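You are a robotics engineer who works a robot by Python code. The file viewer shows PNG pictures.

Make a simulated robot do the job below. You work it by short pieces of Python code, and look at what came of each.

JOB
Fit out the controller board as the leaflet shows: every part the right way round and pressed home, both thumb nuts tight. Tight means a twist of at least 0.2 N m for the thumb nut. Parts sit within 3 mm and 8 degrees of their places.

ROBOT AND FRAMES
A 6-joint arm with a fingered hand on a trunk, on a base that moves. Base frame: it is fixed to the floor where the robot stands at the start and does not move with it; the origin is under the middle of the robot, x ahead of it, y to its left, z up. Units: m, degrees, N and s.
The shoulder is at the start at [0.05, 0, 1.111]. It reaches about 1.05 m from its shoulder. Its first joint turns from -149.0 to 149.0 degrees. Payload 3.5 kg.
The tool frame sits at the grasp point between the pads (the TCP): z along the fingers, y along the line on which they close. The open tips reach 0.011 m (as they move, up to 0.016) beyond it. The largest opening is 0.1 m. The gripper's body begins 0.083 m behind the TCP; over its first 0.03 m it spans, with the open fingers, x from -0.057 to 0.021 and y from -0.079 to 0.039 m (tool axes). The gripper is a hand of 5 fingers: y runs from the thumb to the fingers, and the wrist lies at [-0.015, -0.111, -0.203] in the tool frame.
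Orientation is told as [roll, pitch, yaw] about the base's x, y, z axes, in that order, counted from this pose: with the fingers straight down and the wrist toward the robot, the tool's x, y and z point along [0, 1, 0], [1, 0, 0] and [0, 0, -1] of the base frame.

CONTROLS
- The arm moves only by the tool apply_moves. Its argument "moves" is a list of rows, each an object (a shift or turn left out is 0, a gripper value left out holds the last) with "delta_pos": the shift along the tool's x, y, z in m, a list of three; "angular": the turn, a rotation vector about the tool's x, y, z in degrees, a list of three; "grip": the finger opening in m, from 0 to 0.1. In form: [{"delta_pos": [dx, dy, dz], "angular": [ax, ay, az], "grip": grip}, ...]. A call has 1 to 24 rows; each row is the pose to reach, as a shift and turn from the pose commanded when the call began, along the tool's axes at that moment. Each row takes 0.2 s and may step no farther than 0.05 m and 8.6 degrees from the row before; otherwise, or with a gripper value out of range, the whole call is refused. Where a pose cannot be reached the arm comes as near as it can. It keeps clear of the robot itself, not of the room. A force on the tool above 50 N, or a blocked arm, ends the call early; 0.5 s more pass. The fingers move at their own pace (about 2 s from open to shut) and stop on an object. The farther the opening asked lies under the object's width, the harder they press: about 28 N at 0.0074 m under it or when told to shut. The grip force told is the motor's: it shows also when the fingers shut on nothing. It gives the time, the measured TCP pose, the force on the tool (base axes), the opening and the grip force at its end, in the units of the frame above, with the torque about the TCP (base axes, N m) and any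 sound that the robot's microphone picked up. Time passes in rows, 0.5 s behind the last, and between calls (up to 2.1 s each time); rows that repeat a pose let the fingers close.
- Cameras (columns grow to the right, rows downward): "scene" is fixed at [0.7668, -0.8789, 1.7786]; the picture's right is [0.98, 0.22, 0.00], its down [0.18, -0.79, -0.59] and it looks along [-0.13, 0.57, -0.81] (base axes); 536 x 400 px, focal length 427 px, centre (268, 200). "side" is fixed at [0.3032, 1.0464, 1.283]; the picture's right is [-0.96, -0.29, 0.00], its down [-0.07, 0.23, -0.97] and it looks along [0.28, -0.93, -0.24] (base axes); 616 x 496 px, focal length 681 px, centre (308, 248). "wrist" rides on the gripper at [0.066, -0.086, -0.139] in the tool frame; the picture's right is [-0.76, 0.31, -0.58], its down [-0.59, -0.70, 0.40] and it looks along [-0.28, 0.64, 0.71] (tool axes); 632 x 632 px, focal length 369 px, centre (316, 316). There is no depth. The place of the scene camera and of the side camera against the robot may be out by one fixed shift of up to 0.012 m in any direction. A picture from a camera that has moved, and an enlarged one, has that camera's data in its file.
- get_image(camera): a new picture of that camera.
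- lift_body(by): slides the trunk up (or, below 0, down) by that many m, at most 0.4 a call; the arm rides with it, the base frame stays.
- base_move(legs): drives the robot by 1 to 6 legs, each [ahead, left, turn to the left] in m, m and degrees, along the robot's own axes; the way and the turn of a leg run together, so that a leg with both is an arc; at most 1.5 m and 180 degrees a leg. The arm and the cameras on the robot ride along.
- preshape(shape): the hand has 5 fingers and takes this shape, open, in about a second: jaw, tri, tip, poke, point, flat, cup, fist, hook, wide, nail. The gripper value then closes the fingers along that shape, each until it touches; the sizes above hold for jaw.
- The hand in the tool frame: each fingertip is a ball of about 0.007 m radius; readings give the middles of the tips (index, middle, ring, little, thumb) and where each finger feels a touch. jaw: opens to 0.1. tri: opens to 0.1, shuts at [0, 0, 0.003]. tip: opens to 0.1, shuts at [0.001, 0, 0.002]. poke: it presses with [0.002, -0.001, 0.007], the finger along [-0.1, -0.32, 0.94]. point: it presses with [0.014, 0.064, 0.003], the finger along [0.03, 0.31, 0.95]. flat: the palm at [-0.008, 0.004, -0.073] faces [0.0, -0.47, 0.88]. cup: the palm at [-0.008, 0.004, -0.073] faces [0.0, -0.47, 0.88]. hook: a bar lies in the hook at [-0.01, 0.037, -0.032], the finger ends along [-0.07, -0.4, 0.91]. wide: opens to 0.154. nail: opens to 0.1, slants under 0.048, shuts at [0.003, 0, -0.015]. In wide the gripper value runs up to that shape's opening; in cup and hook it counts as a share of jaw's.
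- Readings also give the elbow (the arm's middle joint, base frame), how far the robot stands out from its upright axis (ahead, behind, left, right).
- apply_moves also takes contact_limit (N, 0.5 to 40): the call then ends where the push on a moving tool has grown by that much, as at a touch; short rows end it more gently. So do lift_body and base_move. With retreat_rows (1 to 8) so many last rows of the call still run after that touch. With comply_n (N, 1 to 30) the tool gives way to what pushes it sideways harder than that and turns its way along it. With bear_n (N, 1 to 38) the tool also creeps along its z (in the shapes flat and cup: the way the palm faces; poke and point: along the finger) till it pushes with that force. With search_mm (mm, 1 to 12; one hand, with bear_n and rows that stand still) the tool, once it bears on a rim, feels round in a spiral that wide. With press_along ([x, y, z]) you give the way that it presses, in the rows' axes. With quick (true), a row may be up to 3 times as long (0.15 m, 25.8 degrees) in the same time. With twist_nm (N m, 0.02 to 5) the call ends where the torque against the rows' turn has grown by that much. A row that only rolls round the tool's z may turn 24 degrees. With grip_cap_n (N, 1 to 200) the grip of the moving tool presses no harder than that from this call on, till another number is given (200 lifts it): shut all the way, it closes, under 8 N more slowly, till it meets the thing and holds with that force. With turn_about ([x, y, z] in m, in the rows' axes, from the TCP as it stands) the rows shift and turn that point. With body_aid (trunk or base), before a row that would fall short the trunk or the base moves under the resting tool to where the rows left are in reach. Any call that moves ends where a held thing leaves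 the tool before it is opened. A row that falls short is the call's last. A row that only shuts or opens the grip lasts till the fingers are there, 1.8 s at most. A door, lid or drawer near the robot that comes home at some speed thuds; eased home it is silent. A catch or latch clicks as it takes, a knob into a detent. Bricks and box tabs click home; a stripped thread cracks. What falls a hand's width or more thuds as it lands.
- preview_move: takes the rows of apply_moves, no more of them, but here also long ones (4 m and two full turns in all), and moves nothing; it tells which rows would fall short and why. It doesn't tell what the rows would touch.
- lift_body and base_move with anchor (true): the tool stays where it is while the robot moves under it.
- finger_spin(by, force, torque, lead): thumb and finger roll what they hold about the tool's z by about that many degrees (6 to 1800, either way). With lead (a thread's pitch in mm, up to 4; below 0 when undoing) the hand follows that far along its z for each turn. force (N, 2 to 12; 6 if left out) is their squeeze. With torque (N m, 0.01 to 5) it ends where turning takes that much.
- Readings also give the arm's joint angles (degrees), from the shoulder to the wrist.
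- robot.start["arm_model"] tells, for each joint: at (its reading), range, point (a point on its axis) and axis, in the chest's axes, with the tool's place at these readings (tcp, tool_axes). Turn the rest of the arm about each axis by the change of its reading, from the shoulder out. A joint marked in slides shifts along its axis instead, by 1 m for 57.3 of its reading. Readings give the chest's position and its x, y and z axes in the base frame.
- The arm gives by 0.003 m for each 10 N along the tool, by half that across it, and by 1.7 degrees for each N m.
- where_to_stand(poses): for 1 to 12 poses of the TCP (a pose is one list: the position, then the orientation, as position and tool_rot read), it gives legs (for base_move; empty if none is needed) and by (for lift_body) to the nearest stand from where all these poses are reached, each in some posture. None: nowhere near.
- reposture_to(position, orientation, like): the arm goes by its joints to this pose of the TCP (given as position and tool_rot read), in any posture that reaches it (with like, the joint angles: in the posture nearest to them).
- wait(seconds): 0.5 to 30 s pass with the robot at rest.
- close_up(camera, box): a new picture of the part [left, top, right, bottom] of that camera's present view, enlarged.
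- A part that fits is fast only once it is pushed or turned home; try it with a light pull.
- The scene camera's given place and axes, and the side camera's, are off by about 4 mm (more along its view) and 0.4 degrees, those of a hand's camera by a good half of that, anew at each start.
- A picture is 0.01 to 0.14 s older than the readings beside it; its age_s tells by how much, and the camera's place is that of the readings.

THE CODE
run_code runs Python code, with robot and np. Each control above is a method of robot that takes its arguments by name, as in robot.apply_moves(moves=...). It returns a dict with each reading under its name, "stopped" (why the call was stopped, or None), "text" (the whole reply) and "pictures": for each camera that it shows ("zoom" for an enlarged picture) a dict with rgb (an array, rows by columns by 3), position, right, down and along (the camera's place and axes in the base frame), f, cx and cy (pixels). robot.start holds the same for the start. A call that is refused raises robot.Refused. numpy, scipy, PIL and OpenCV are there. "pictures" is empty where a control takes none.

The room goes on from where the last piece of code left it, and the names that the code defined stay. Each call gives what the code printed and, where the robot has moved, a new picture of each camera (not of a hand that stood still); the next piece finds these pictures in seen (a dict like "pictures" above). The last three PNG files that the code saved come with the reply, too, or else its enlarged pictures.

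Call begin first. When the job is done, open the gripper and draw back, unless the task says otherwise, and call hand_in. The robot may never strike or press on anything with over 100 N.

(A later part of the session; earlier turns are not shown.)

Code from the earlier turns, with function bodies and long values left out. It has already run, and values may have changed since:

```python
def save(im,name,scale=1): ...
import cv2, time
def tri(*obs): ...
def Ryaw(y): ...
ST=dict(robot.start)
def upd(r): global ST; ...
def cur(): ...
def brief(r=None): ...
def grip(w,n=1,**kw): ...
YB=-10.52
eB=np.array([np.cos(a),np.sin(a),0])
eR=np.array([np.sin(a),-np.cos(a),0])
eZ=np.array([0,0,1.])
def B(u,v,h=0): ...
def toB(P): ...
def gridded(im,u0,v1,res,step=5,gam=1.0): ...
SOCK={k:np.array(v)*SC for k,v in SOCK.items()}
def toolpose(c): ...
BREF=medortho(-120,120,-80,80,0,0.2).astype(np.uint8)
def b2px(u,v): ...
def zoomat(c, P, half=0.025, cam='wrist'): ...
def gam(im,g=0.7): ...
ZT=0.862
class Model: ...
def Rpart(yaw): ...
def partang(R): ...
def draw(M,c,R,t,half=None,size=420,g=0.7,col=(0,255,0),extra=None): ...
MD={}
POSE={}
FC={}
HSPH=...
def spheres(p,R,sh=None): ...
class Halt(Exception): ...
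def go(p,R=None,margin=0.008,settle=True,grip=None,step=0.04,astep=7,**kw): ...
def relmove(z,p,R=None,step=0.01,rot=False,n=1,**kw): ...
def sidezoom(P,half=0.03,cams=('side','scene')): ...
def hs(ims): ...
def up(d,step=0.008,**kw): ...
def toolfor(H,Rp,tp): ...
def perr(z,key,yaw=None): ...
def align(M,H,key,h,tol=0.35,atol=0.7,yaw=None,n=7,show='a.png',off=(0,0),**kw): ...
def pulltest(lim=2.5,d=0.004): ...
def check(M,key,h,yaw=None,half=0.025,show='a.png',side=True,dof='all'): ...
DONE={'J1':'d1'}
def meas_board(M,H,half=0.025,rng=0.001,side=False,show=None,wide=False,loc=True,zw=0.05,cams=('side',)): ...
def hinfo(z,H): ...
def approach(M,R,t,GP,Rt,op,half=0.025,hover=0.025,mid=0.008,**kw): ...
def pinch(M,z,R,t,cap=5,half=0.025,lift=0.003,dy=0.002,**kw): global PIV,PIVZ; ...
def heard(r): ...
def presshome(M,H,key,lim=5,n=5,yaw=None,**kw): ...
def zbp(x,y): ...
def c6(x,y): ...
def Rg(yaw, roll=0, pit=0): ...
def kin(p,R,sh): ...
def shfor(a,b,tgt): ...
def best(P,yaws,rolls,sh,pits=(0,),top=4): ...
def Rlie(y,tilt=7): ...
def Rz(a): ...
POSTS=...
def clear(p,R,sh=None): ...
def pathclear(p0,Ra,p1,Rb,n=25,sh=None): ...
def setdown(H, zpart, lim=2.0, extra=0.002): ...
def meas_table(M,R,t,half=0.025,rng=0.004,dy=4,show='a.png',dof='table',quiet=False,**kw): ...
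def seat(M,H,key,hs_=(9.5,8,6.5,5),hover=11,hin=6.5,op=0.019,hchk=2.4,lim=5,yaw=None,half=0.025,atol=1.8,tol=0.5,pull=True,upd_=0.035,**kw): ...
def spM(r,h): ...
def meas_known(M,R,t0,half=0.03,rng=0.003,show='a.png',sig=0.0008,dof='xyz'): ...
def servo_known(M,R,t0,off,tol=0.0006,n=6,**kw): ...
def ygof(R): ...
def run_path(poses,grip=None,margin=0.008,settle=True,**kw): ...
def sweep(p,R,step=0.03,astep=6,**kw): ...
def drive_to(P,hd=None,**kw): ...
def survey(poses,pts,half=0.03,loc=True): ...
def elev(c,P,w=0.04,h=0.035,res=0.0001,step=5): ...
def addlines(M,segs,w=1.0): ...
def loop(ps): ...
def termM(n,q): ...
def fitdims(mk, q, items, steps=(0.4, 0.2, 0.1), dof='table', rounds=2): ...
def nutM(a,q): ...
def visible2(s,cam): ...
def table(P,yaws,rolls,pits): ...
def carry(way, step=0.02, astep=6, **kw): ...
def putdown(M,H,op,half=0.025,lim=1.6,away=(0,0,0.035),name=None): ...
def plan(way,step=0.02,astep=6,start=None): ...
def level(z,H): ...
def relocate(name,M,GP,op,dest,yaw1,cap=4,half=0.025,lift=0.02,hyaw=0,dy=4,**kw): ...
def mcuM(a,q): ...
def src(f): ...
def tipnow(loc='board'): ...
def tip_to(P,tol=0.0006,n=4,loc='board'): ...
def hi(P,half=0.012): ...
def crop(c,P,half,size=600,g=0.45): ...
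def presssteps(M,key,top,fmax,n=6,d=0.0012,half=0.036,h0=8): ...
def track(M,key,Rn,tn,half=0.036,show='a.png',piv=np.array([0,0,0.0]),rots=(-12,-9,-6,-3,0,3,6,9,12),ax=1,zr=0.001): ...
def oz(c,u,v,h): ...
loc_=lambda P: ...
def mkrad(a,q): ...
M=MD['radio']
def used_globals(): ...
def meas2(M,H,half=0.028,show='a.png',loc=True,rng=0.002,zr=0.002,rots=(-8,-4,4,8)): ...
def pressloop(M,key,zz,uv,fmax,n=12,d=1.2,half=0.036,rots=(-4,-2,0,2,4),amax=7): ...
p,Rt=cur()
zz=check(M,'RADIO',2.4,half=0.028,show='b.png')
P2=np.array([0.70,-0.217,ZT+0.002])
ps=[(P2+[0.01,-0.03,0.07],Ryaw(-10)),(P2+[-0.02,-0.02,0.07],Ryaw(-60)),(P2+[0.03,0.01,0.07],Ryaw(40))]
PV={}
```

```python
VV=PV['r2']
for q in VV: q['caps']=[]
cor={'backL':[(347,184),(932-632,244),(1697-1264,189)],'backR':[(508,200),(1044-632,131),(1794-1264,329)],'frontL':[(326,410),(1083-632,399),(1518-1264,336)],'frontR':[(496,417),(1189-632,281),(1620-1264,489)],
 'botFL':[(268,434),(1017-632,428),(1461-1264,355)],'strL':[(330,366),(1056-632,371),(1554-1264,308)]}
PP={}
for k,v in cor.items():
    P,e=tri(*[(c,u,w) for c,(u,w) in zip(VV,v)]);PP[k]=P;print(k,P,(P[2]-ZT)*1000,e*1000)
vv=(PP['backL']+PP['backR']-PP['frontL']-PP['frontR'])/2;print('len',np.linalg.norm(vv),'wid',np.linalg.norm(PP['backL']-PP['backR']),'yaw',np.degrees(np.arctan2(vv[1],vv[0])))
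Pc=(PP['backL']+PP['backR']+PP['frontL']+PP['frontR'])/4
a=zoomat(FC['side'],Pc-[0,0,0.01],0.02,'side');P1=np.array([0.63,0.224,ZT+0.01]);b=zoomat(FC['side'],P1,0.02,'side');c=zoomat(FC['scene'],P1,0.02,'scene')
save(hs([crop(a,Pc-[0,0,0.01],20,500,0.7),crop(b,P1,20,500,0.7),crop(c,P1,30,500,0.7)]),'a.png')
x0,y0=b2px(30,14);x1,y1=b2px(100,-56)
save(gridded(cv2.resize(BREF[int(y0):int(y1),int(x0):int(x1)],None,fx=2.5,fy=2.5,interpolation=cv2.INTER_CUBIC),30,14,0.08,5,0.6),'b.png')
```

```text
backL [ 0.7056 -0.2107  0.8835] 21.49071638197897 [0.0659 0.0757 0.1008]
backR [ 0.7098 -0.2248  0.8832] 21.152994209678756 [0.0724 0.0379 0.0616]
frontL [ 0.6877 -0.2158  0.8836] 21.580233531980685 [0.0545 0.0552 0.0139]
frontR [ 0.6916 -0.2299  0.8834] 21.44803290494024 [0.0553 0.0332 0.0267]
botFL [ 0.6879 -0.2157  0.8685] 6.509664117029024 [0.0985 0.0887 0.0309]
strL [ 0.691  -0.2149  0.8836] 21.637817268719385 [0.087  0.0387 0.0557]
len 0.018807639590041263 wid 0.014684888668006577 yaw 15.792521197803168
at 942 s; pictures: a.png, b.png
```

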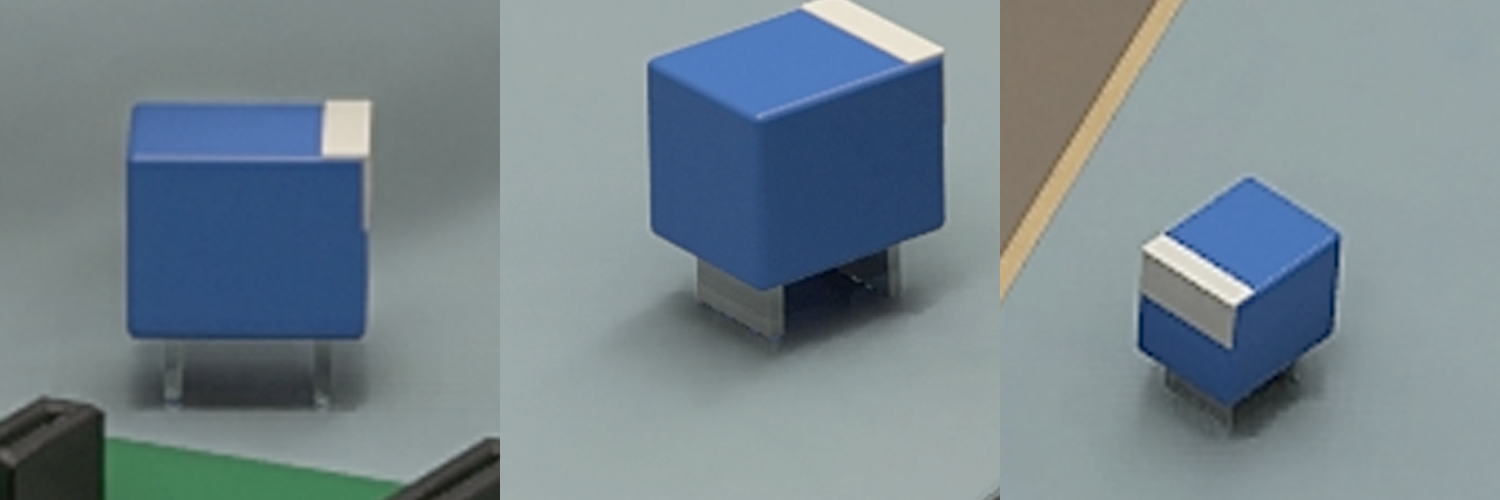

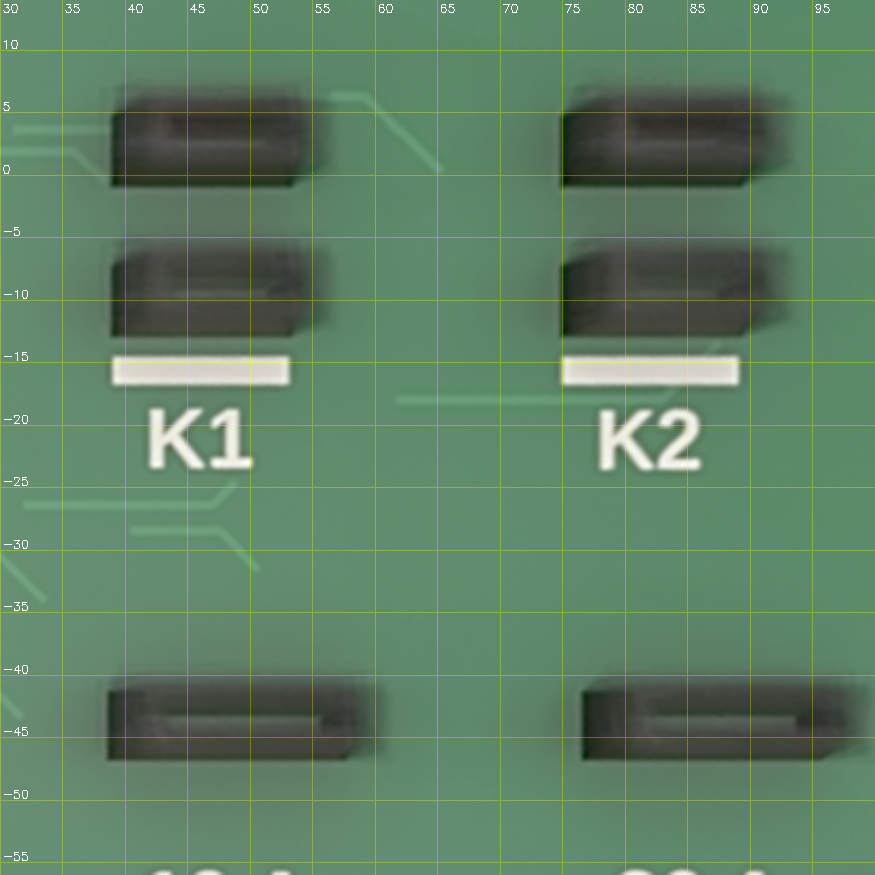

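```python
def mkrel(a,q):
    hu,hv,z0,z1,su,sv,sz=q
    m=Model([(-hu,hu,-hv,hv,z0,z1),(-su,su,-hv-0.25,sv,sz,z1+0.2),(-5,5,-6.6,-5.4,0,z0,0.5),(-5,5,5.4,6.6,0,z0,0.5)]);return m
t_=np.array([Pc[0],Pc[1],ZT]);R_=Rpart(15.8)
items=[[0,c,R_,t_] for c in VV]
qrel=fitdims(mkrel,[7.4,9.4,6.2,21.4,7.3,-6.1,15.5],items,steps=(0.2,0.1))
MD['rel']=M=mkrel(0,qrel)
for it in items: print(it[3],partang(it[2])[2])
a['caps']=[]
save(hs([draw(M,it[1],it[2],it[3],size=400,half=18) for it in items]+[draw(M,a,items[0][2],items[0][3],size=400,half=18)]),'b.png')
R,t=items[0][2],items[0][3];yaw=partang(R)[2];POSE['r2']=(R,t)
sweep(t+[0,0,0.075],Ryaw(yaw))
GPr=np.array([0,-0.0005,0.0175])
z,R,t=approach(M,R,t,GPr,Ryaw(yaw),0.032,half=0.025,quiet=True)
print(ST['fingertips'],ST.get('touch'));brief()
save(draw(M,z,R,t,size=500,half=25),'a.png')
```

```text
[ 7.4  9.4  6.1 21.5  7.3 -6.1 15.2] 0.723
[ 7.45  9.4   6.15 21.5   7.35 -6.05 15.2 ] 0.649
[ 0.6988 -0.2203  0.862 ] 15.670347402212938
[ 0.699  -0.2203  0.862 ] 15.655028259106338
[ 0.6988 -0.2203  0.862 ] 15.788086838723926
servo rest [ 0.03  0.21 -0.66]
servo rest [-0.08  0.16  0.04]
[[0.0005, 0.0229, 0.0036], [-0.0094, -0.0125, -0.032], [-0.0242, -0.0167, -0.0404], [-0.0337, -0.0163, -0.0477], [0.0006, -0.024, 0.0029]] None
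t 949.6 p [0.6982, -0.22, 0.879] rot [-0.2, -0.3, 15.8] F [0.7, 0.0, 0.4] T [0.01, 0.03, 0.01] w 0.0282 gf 0.1 stop None
at 950 s; pictures: scene, wrist, side, b.png, a.png
```

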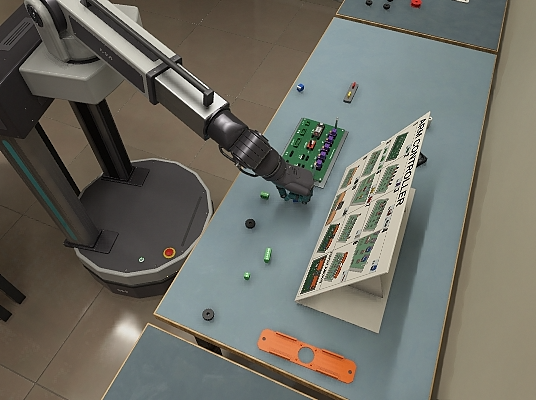

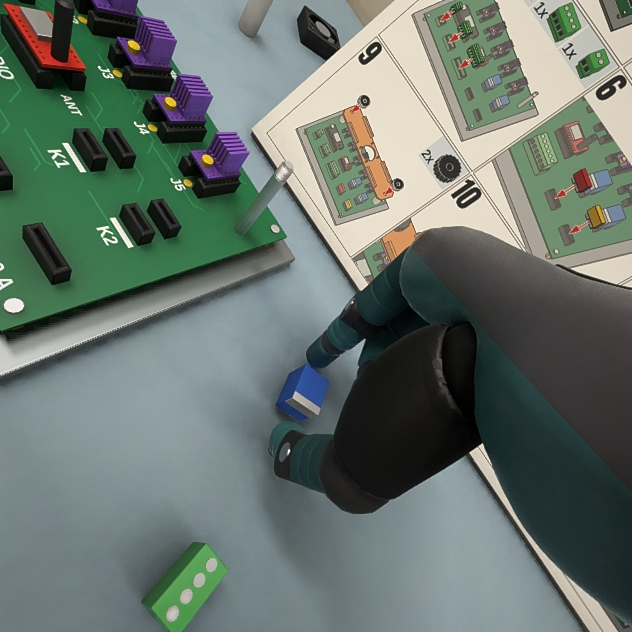

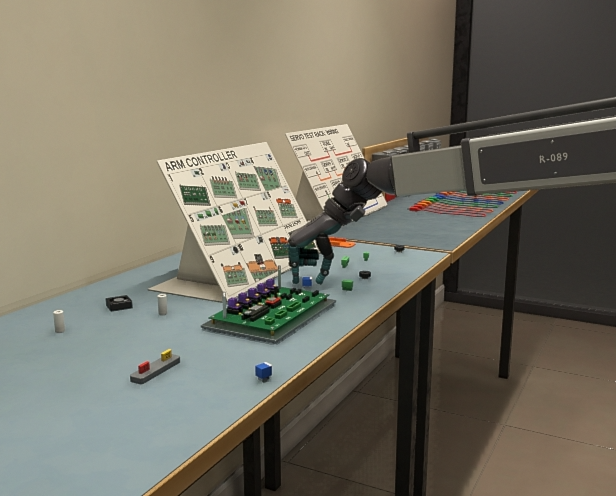

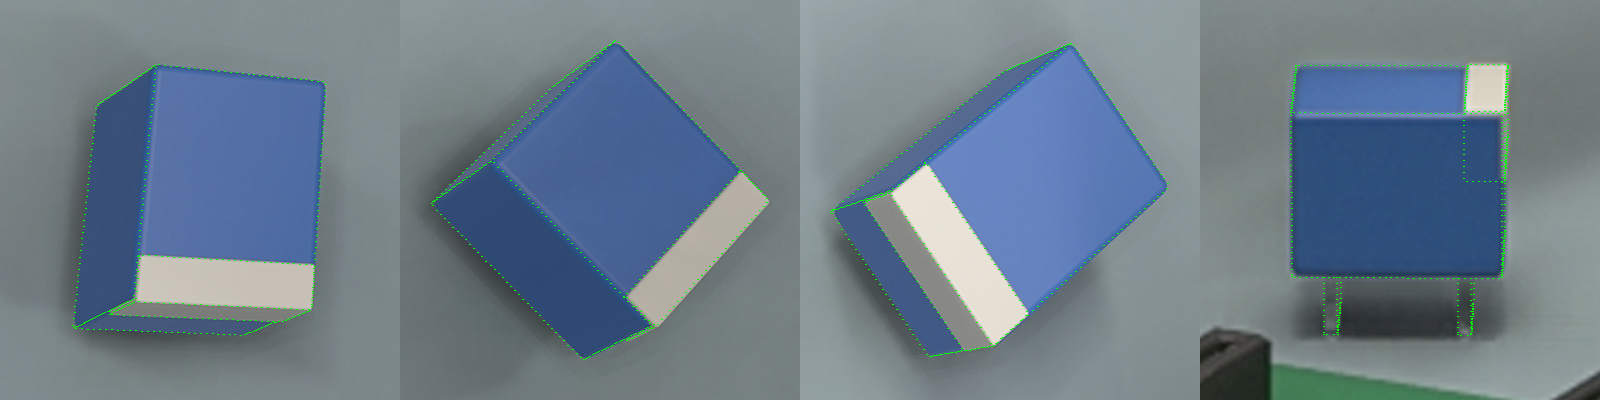

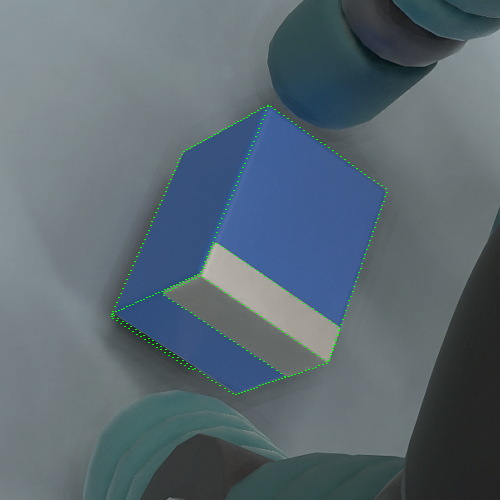

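```python
z,H=pinch(M,z,R,t,cap=5,half=0.025,dy=0.002,lift=0.005)
upd(robot.wait(seconds=2))
z,H=meas2(M,H,half=0.025,loc='leaf',show='a.png');hinfo(z,H)
```

```text
hold [ 0.12  0.09 17.61] ang [-0.27  1.62 17.52] score 0.621 w 0.0149 gf 5.0 touch [[0.0009, 0.0101, 0.0029], [0.0, -0.0091, 0.0031]]
hold [ 0.79  0.49 17.88] ang [ 0.15 -0.1  16.31] score 0.567 w 0.0141 gf 5.3 touch [[0.001, 0.0102, 0.0032], [0.0, -0.0086, 0.0032]]
at 954 s; pictures: scene, wrist, side, a.png
```

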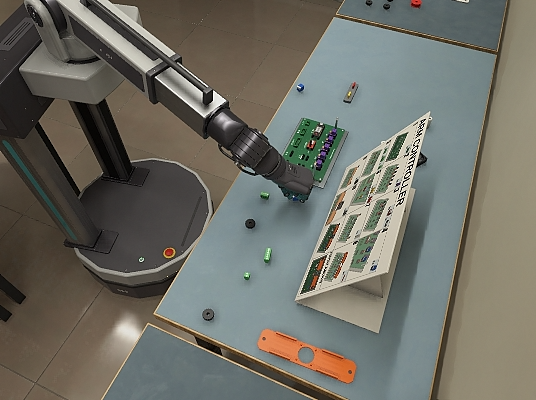

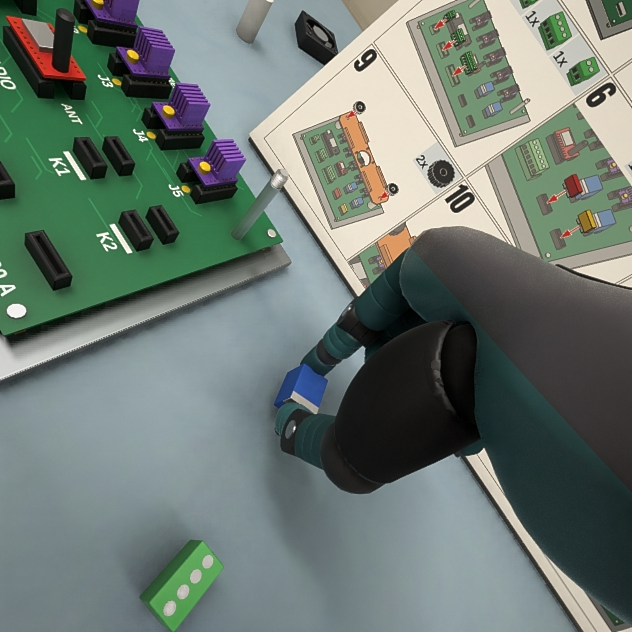

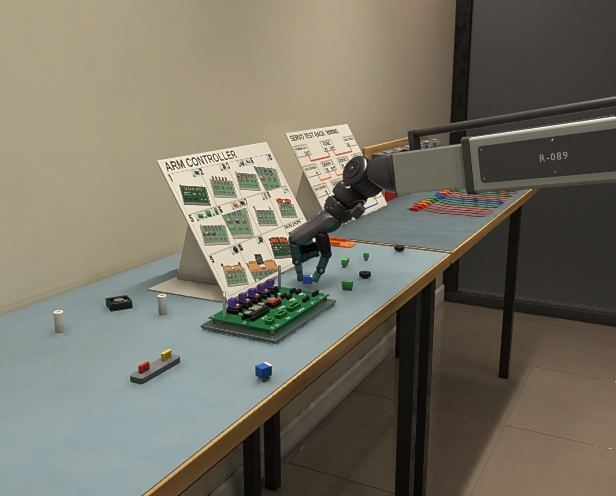

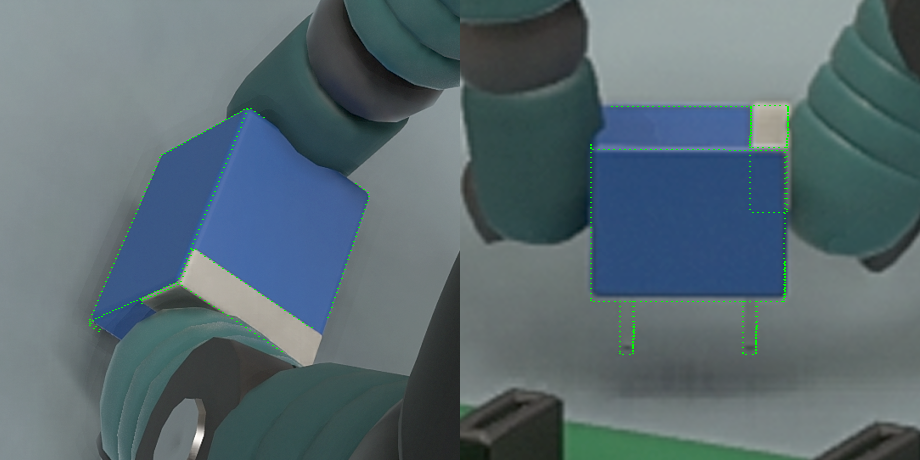

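```python
up(0.04,0.012)
p,Rt=toolfor(H,Rpart(YB),B(100,-22,22));sweep(p,Rt,step=0.02,astep=5)
p,Rt=toolfor(H,Rpart(YB),B(*SOCK['K2'],18));print(clear(p,Rt));go(p,Rt,step=0.012,contact_limit=3,margin=0.004)
z,H=meas2(M,H,half=0.025,loc='leaf',show='b.png');hinfo(z,H);perr(z,'K2')
print(clear(*toolfor(H,Rpart(YB),B(*SOCK['K2'],2))))
z,H=align(M,H,'K2',11,atol=1.2,n=5,tol=0.45,half=0.025,side=True,loc='leaf',zw=0.005)
```

```text
{'leaf': 0.1031, 'il': 22, 'wall': 0.4071, 'iw': 15, 'table': 0.061, 'post': (0.0131, 'S2', 15)}
hold [ 0.33  0.79 17.69] ang [ -0.32  -0.05 -10.37] score 0.61 w 0.0143 gf 5.1 touch [[0.0001, 0.0113, 0.0037], [-0.0006, -0.0082, 0.0022]]
K2 off u,v,h [-0.16  1.04 17.56] ang [ 0.05 -0.32  0.15] score 0.61 n 30 F [0.8, 0.6, -0.5] w 0.0143 gf 5.1
{'leaf': 0.0966, 'il': 15, 'wall': 0.4073, 'iw': 15, 'table': 0.0449, 'post': (0.0, 'S2', 15)}
K2 off u,v,h [-0.17  1.01 17.61] ang [ 0.02 -0.32  0.18] score 0.607 n 30 F [0.8, 0.6, -0.5] w 0.0143 gf 5.1
K2 off u,v,h [ 0.66 -1.03 11.56] ang [-0.1  -0.29  0.16] score 0.607 n 30 F [-1.0, 0.2, 0.3] w 0.0143 gf 5.0
K2 off u,v,h [-0.33 -0.1  10.26] ang [-0.25 -0.25  0.15] score 0.608 n 29 F [-0.3, 0.4, 0.1] w 0.0143 gf 5.3
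at 960 s; pictures: scene, wrist, side, b.png, a.png
```

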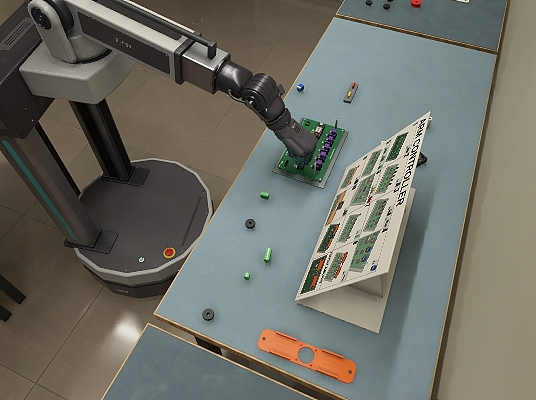

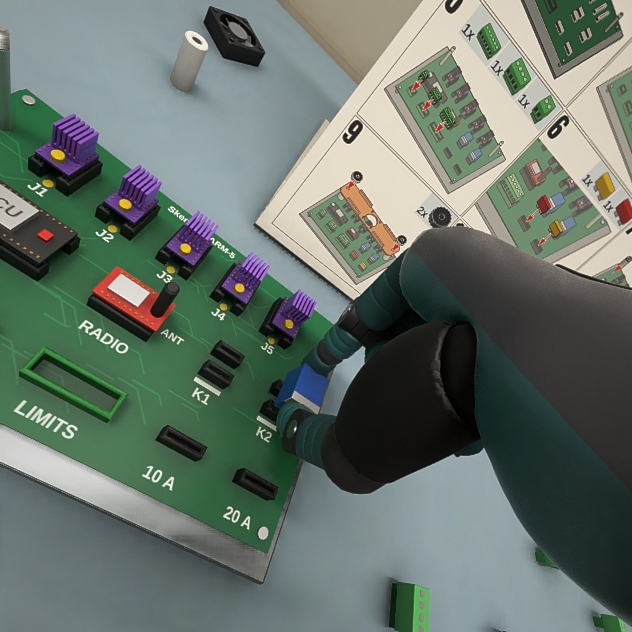

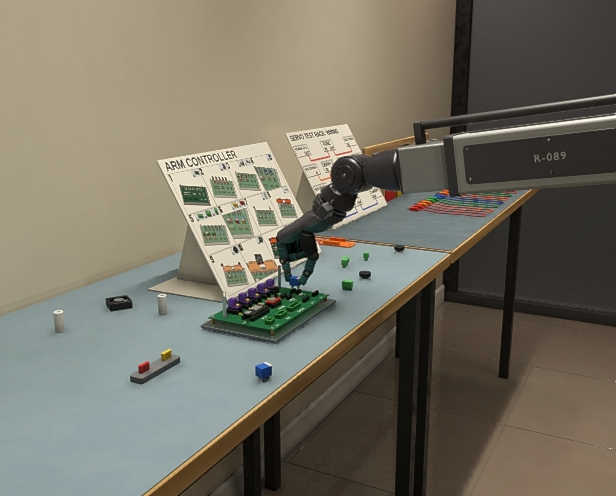

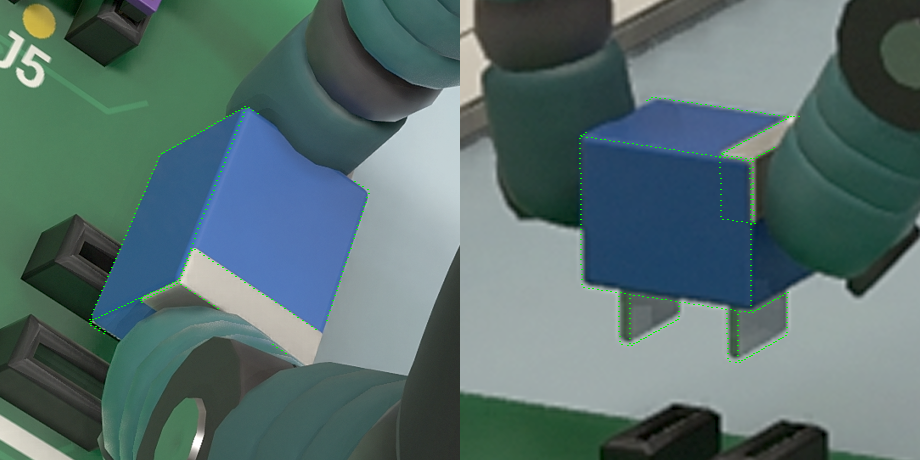

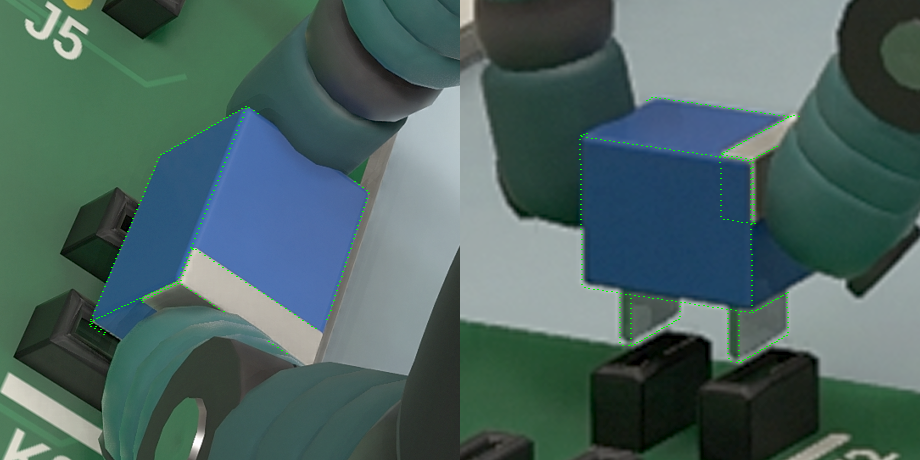

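```python
def pushin(M,H,key,z,n=10,d=1.2,fmax=9,slip=2.5,amax=6,half=0.025,loc='leaf',yaw=None,hmin=-1):
    z0=H[1][2];b,an=perr(z,key,yaw)
    for i in range(n):
        p,Rt=toolpose(z);F=ST.get('mean force',ST['wrist_force'])[2];g=0.8 if b[2]>7 else 0.4
        r=relmove(z,p+(-eR*b[0]*g-eB*b[1]*g-eZ*d)/1000,contact_limit=6,step=0.0015,n=2)
        z,H=meas_board(M,H,half=half,side=True,loc=loc,zw=0.003,rng=0.001,wide=True,show='a.png')
        globals()['PIVZ']=(H[1]+H[0]@PIV)[2]
        print('   meanF',r.get('mean force'),'hold',(H[1]*1000).round(2),heard(r));b,an=perr(z,key,yaw)
        if heard(r): return True,z,H
        if r['stopped'] or r['mean force'][2]>fmax or (z0-H[1][2])*1000>slip or abs(an).max()>amax or b[2]<hmin or abs(b[:2]).max()>1.3: break
    return False,z,H
print(HSPH[15])
ok,z,H=pushin(M,H,'K2',z,n=6)
save(hs([gam(q['rgb']) for q in sidezoom(B(90,25,45),0.04)]),'b.png')
```

```text
[-0.011  0.032 -0.032  0.009]
K2 off u,v,h [-0.33 -0.1  10.26] ang [-0.25 -0.25  0.15] score 0.608 n 29 F [-0.3, 0.4, 0.1] w 0.0143 gf 5.3
   meanF [-1.85, 0.33, 1.25] hold [ 0.06 -0.58 17.72] 
K2 off u,v,h [-0.28 -0.18  8.91] ang [-3.84 -1.12 -0.01] score 0.585 n 29 F [-2.5, 0.0, 1.3] w 0.0144 gf 4.7
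   meanF [-2.43, 0.64, 0.9] hold [ 0.36 -0.47 17.59] 
K2 off u,v,h [-0.25  0.04  8.82] ang [-3.56 -0.13  0.08] score 0.592 n 29 F [-2.3, 0.4, 0.8] w 0.0144 gf 5.2
   meanF [-0.6, 0.55, 2.2] hold [ 1.23  0.17 17.43] 
K2 off u,v,h [-0.08 -0.14  7.82] ang [-2.26  2.72  0.03] score 0.582 n 29 F [-0.4, 0.4, 1.2] w 0.0143 gf 5.2
   meanF [-1.79, 0.31, 3.97] hold [ 1.09 -0.05 17.02] 
K2 off u,v,h [-0.15  0.01  7.33] ang [-2.73  2.47  0.41] score 0.582 n 28 F [-1.0, 0.2, 3.4] w 0.0144 gf 4.9
   meanF [-1.54, 0.36, 4.2] hold [ 0.51  0.1  16.76] 
K2 off u,v,h [-0.03 -0.14  6.87] ang [-2.67  0.6   0.33] score 0.587 n 28 F [-1.5, -0.1, 4.7] w 0.015 gf 5.2
   meanF [-2.02, 0.22, 4.36] hold [ 1.05 -0.75 16.63] 
K2 off u,v,h [-0.   -0.14  6.68] ang [-4.52  1.4  -0.63] score 0.574 n 27 F [-2.1, 0.2, 3.9] w 0.0154 gf 5.0
at 965 s; pictures: scene, wrist, side, a.png, b.png
```

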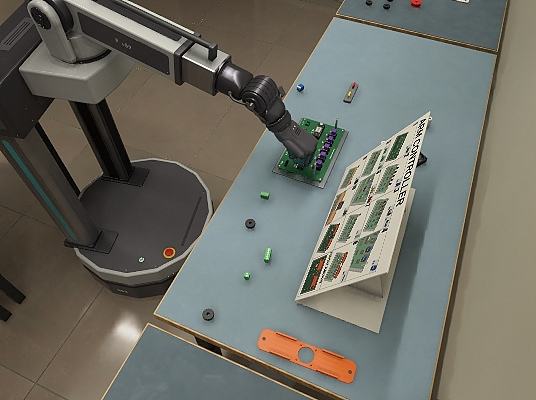

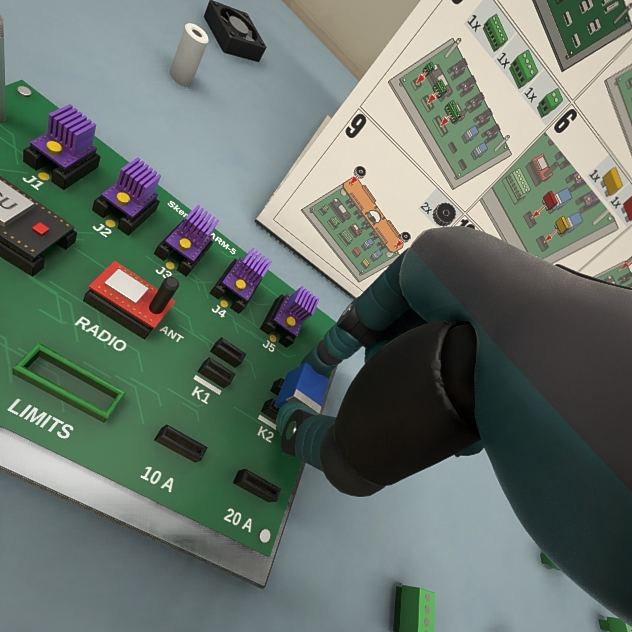

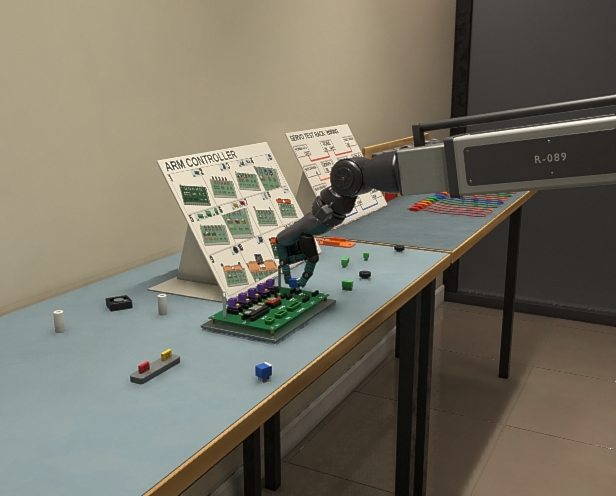

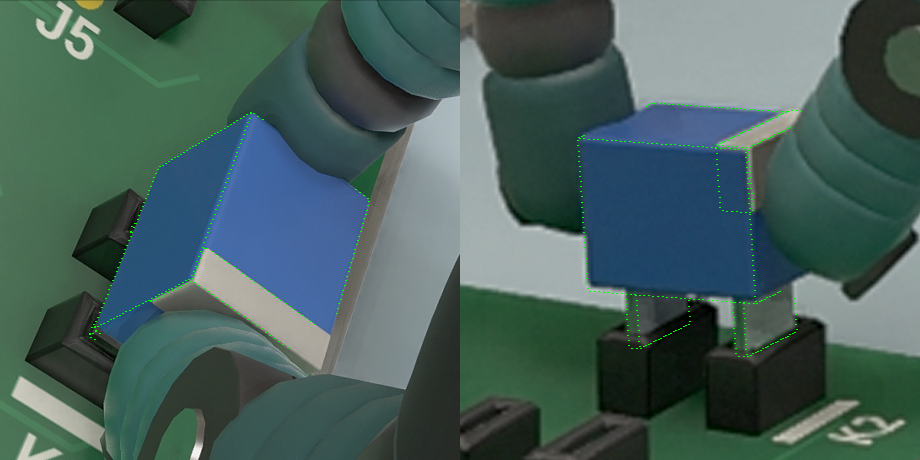

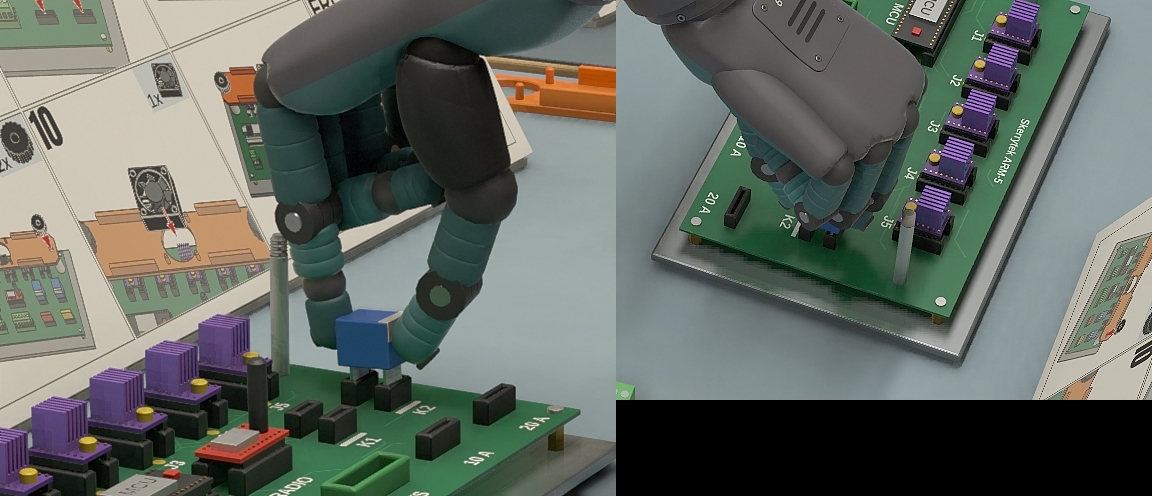

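```python
def release(M,key,z,op,half=0.025,rise=0.05):
    F=ST.get('mean force',ST['wrist_force']);p,Rt=cur()
    go(p+np.array(F)*[0.0003,0.0003,0.00025],margin=-1)
    r=grip(op,2);print('open',r['width'],r.get('touch'),heard(r))
    r=up(0.012,0.004,contact_limit=3)
    if r['stopped']: raise Halt(r['stopped'])
    r=up(rise-0.012,0.01,contact_limit=4)
    if r['stopped']: raise Halt(r['stopped'])
    return track(M,key,*z['part'],half=half,rots=(-8,-4,0,4,8))
def pokehome(M,key,zz,top,half=0.025,du=2.3,dv=-0.6,fmax=18,n=16,d=1.2,loc='board',**kw):
    if ST['shape']!='poke': upd(robot.preshape(shape='poke'))
    Rn,tn=zz['part'];hb=toB(tn+Rn@[0,0,top/1000])[2];uv=np.array(SOCK[key],float)+[du,dv]
    tip_to(B(*uv,hb+12),n=2,tol=0.001,loc=loc);tip_to(B(*uv,hb+2),loc=loc)
    return pressloop(M,key,zz,uv,fmax,n=n,d=d,half=half,rots=(-4,0,4),**kw)
zz=release(M,'K2',z,0.028)
zz=pokehome(M,'K2',zz,21.5)
```

```text
open 0.0289 None 
K2 off u,v,h [-0.04  0.06  6.84] ang [-3.76  2.29 -0.45] score 0.641 n 16 F [0.0, 0.0, 0.5] w 0.0289 gf 0.1
tip [84.13 -4.61 40.2 ] n 15
tip [84.39 -4.05 30.26] n 15
  tip [84.38 -4.59 29.49] [0.28, 0.3, 0.14] [] 
K2 off u,v,h [0.05 0.29 6.66] ang [-3.41  2.18 -0.41] score 0.579 n 15 F [0.0, -0.1, -1.0] w 0.0002 gf 0.0
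  tip [84.19 -5.26 28.7 ] [0.18, 0.25, 0.46] [] 
K2 off u,v,h [0.02 0.29 6.65] ang [-3.43  2.31 -0.53] score 0.573 n 15 F [-0.3, -0.3, -0.3] w 0.0002 gf 0.0
  tip [83.76 -4.54 27.44] [-0.34, -0.08, 0.21] [] 
K2 off u,v,h [0.05 0.34 6.57] ang [-3.39  2.3  -0.52] score 0.559 n 15 F [-0.2, -0.5, -0.2] w 0.0002 gf 0.1
  tip [85.43 -4.34 26.91] [0.47, -0.24, 3.0] [[0.0046, 0.0048, 0.0083]] 
K2 off u,v,h [0.09 0.31 6.63] ang [-3.37  6.85 -0.71] score 0.562 n 14 F [1.2, -0.6, 2.5] w 0.0002 gf 0.1
  tip [84.03 -4.37 26.89] [0.68, -0.2, 4.16] [[0.0057, 0.0053, 0.0083]] 
K2 off u,v,h [0.03 0.22 6.8 ] ang [-3.36  3.9  -0.58] score 0.558 n 15 F [0.8, 0.0, 3.6] w 0.0002 gf 0.0
  tip [84.08 -5.18 26.94] [0.39, -0.42, 5.9] [[0.0046, 0.0049, 0.0083]] 
K2 off u,v,h [0.1  0.3  6.28] ang [-1.59  3.53 -0.65] score 0.557 n 15 F [0.3, -0.7, 6.0] w 0.0002 gf 0.1
  tip [83.43 -4.89 26.28] [0.39, 0.21, 7.24] [[0.0053, 0.0038, 0.0078]] 
K2 off u,v,h [0.03 0.28 5.84] ang [-1.08  1.29 -0.57] score 0.555 n 15 F [0.2, 0.9, 7.7] w 0.0002 gf 0.1
  tip [84.18 -5.22 26.02] [0.32, -0.31, 7.97] [[0.0052, 0.0052, 0.0072]] 
K2 off u,v,h [0.06 0.24 5.53] ang [-1.4   3.52 -0.55] score 0.551 n 15 F [0.4, -0.6, 7.7] w 0.0002 gf 0.2
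  tip [84.77 -3.83 24.55] [0.86, 0.08, 9.61] [[0.0049, 0.0054, 0.0079]] 
K2 off u,v,h [0.07 0.14 4.24] ang [-3.22  4.61 -0.77] score 0.539 n 14 F [1.5, -0.4, 8.8] w 0.0002 gf 0.0
  tip [83.61 -6.54 23.13] [0.43, -0.08, 9.06] [[0.0051, 0.0045, 0.008]] heard: snap
K2 off u,v,h [0.03 0.35 2.47] ang [0.52 3.8  0.18] score 0.555 n 14 F [-0.4, 0.3, 9.5] w 0.0002 gf 0.1
at 984 s; pictures: scene, wrist, side, a.png
```

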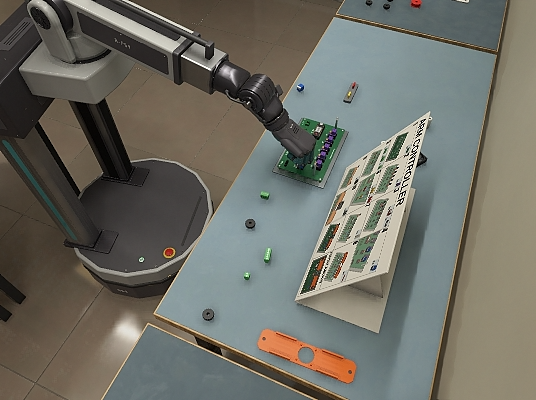

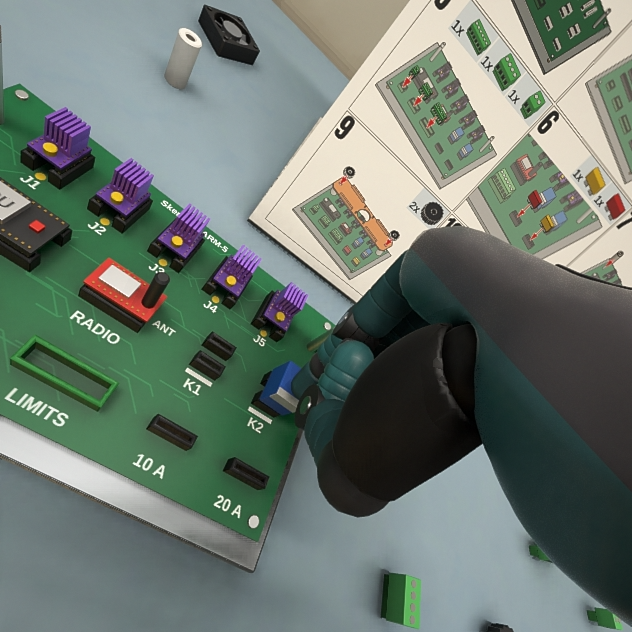

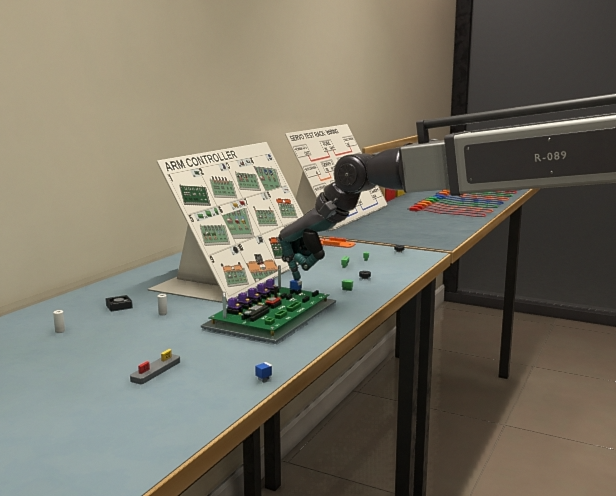

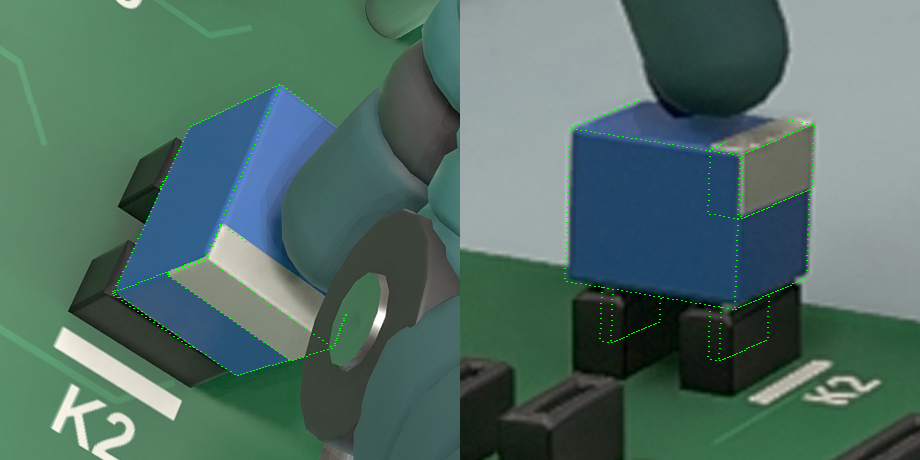

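```python
up(0.006,0.002);up(0.02)
zz=track(M,'K2',*zz['part'],half=0.025,rots=(-4,0,4))
upd(robot.wait(seconds=2))
zz=track(M,'K2',*zz['part'],half=0.025,rots=(-4,0,4))
```

```text
K2 off u,v,h [-0.1   0.05  2.66] ang [-0.11  3.67 -0.25] score 0.63 n 15 F [0.5, -1.0, -0.1] w 0.0002 gf 0.1
K2 off u,v,h [-0.08  0.03  2.61] ang [-0.19  3.64 -0.18] score 0.632 n 15 F [0.1, 0.5, -0.6] w 0.0002 gf 0.2
at 988 s; pictures: scene, wrist, side, a.png
```

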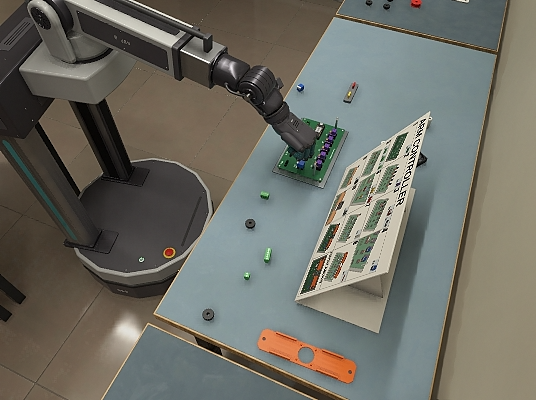

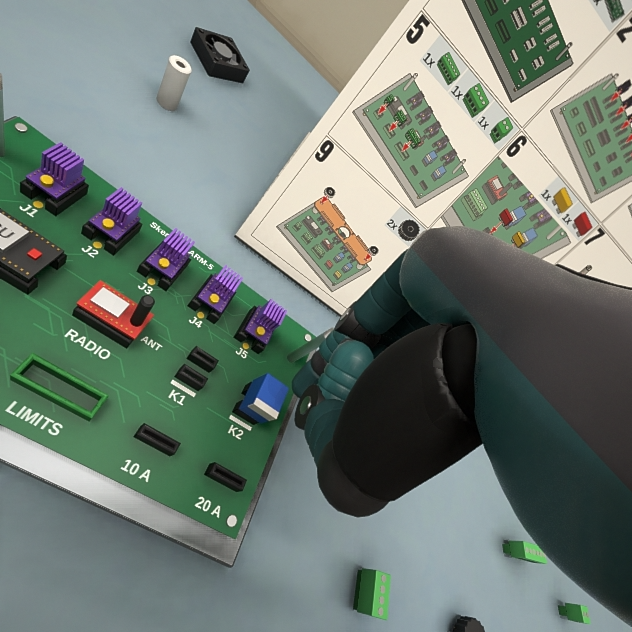

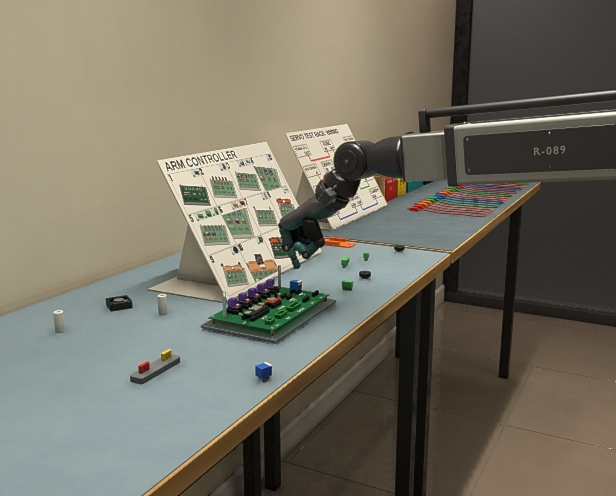

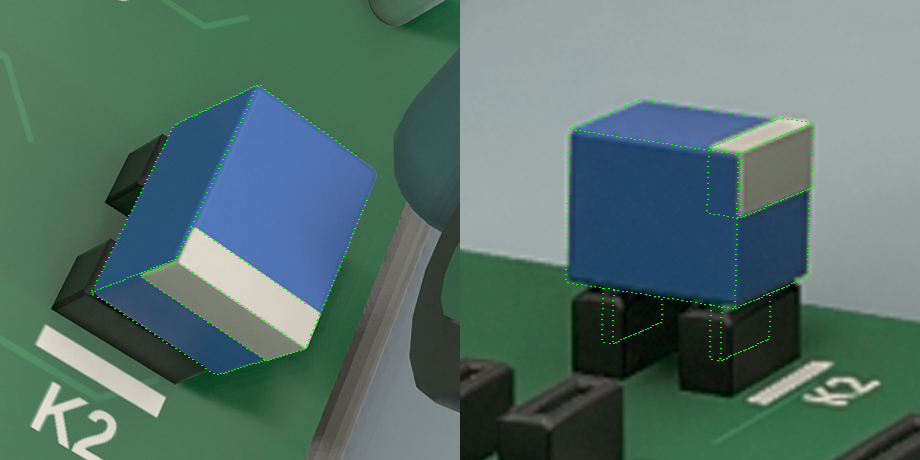

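```python
zz=pokehome(M,'K2',zz,21.5,du=-1.0,dv=-0.3,fmax=9,n=8,d=1.3)
up(0.006,0.002);up(0.03)
zz=track(M,'K2',*zz['part'],half=0.025,rots=(-4,0,4));DONE['K2']=zz['part']
```

```text
tip [80.81 -3.71 36.01] n 16
tip [80.32 -3.94 26.51] n 16
  tip [81.2  -4.2  24.42] [0.09, 0.04, -0.24] [] 
K2 off u,v,h [0.04 0.24 2.51] ang [ 0.22  3.44 -0.24] score 0.533 n 16 F [0.3, 0.8, 0.0] w 0.0002 gf 0.2
  tip [81.24 -3.78 22.25] [-0.32, 0.08, 0.75] [[0.0063, 0.0055, 0.0076]] 
K2 off u,v,h [0.02 0.19 2.6 ] ang [ 0.19  2.62 -0.15] score 0.531 n 16 F [-0.3, -0.3, 1.3] w 0.0002 gf 0.0
  tip [80.05 -5.6  23.4 ] [1.1, 0.28, 2.31] [[0.0062, 0.0039, 0.0084]] 
K2 off u,v,h [0.14 0.2  2.54] ang [0.28 0.06 0.02] score 0.52 n 16 F [0.6, 0.6, 2.7] w 0.0002 gf 0.0
  tip [80.72 -6.9  23.74] [1.33, 0.71, 4.62] [[0.0061, 0.003, 0.0072]] 
K2 off u,v,h [0.25 0.24 2.4 ] ang [ 1.14 -0.14  0.05] score 0.537 n 16 F [1.6, 1.3, 2.4] w 0.0002 gf 0.0
  tip [ 79.46 -10.92  22.97] [-0.83, 0.31, 1.63] [[0.0069, -0.0021, 0.0065]] 
K2 off u,v,h [0.33 0.12 2.47] ang [ 0.9  -3.3   0.52] score 0.563 n 16 F [-0.4, 0.0, 2.4] w 0.0002 gf 0.2
  tip [ 80.   -10.31  23.21] [0.77, 0.42, 5.87] [[0.0076, -0.0034, 0.0048]] 
K2 off u,v,h [0.34 0.11 2.46] ang [ 0.95 -3.65  0.53] score 0.564 n 16 F [0.6, 0.7, 6.0] w 0.0002 gf 0.0
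  tip [ 80.71 -10.49  23.12] [0.96, 0.75, 8.66] [[0.0063, -0.0033, 0.0049]] 
K2 off u,v,h [0.26 0.17 2.3 ] ang [ 2.19 -1.72  0.36] score 0.56 n 15 F [0.9, 0.6, 8.3] w 0.0002 gf 0.1
  tip [ 80.66 -11.3   22.29] [0.27, 0.31, 9.57] [[0.0063, -0.0026, 0.0058]] 
K2 off u,v,h [0.28 0.19 2.35] ang [ 2.34 -1.83  0.37] score 0.567 n 16 F [-1.6, 1.2, 11.1] w 0.0002 gf 0.1
K2 off u,v,h [0.1  0.04 2.17] ang [ 0.06 -0.41  0.18] score 0.636 n 16 F [-0.6, 0.6, -0.1] w 0.0002 gf 0.0
at 1000 s; pictures: scene, wrist, side, a.png
```

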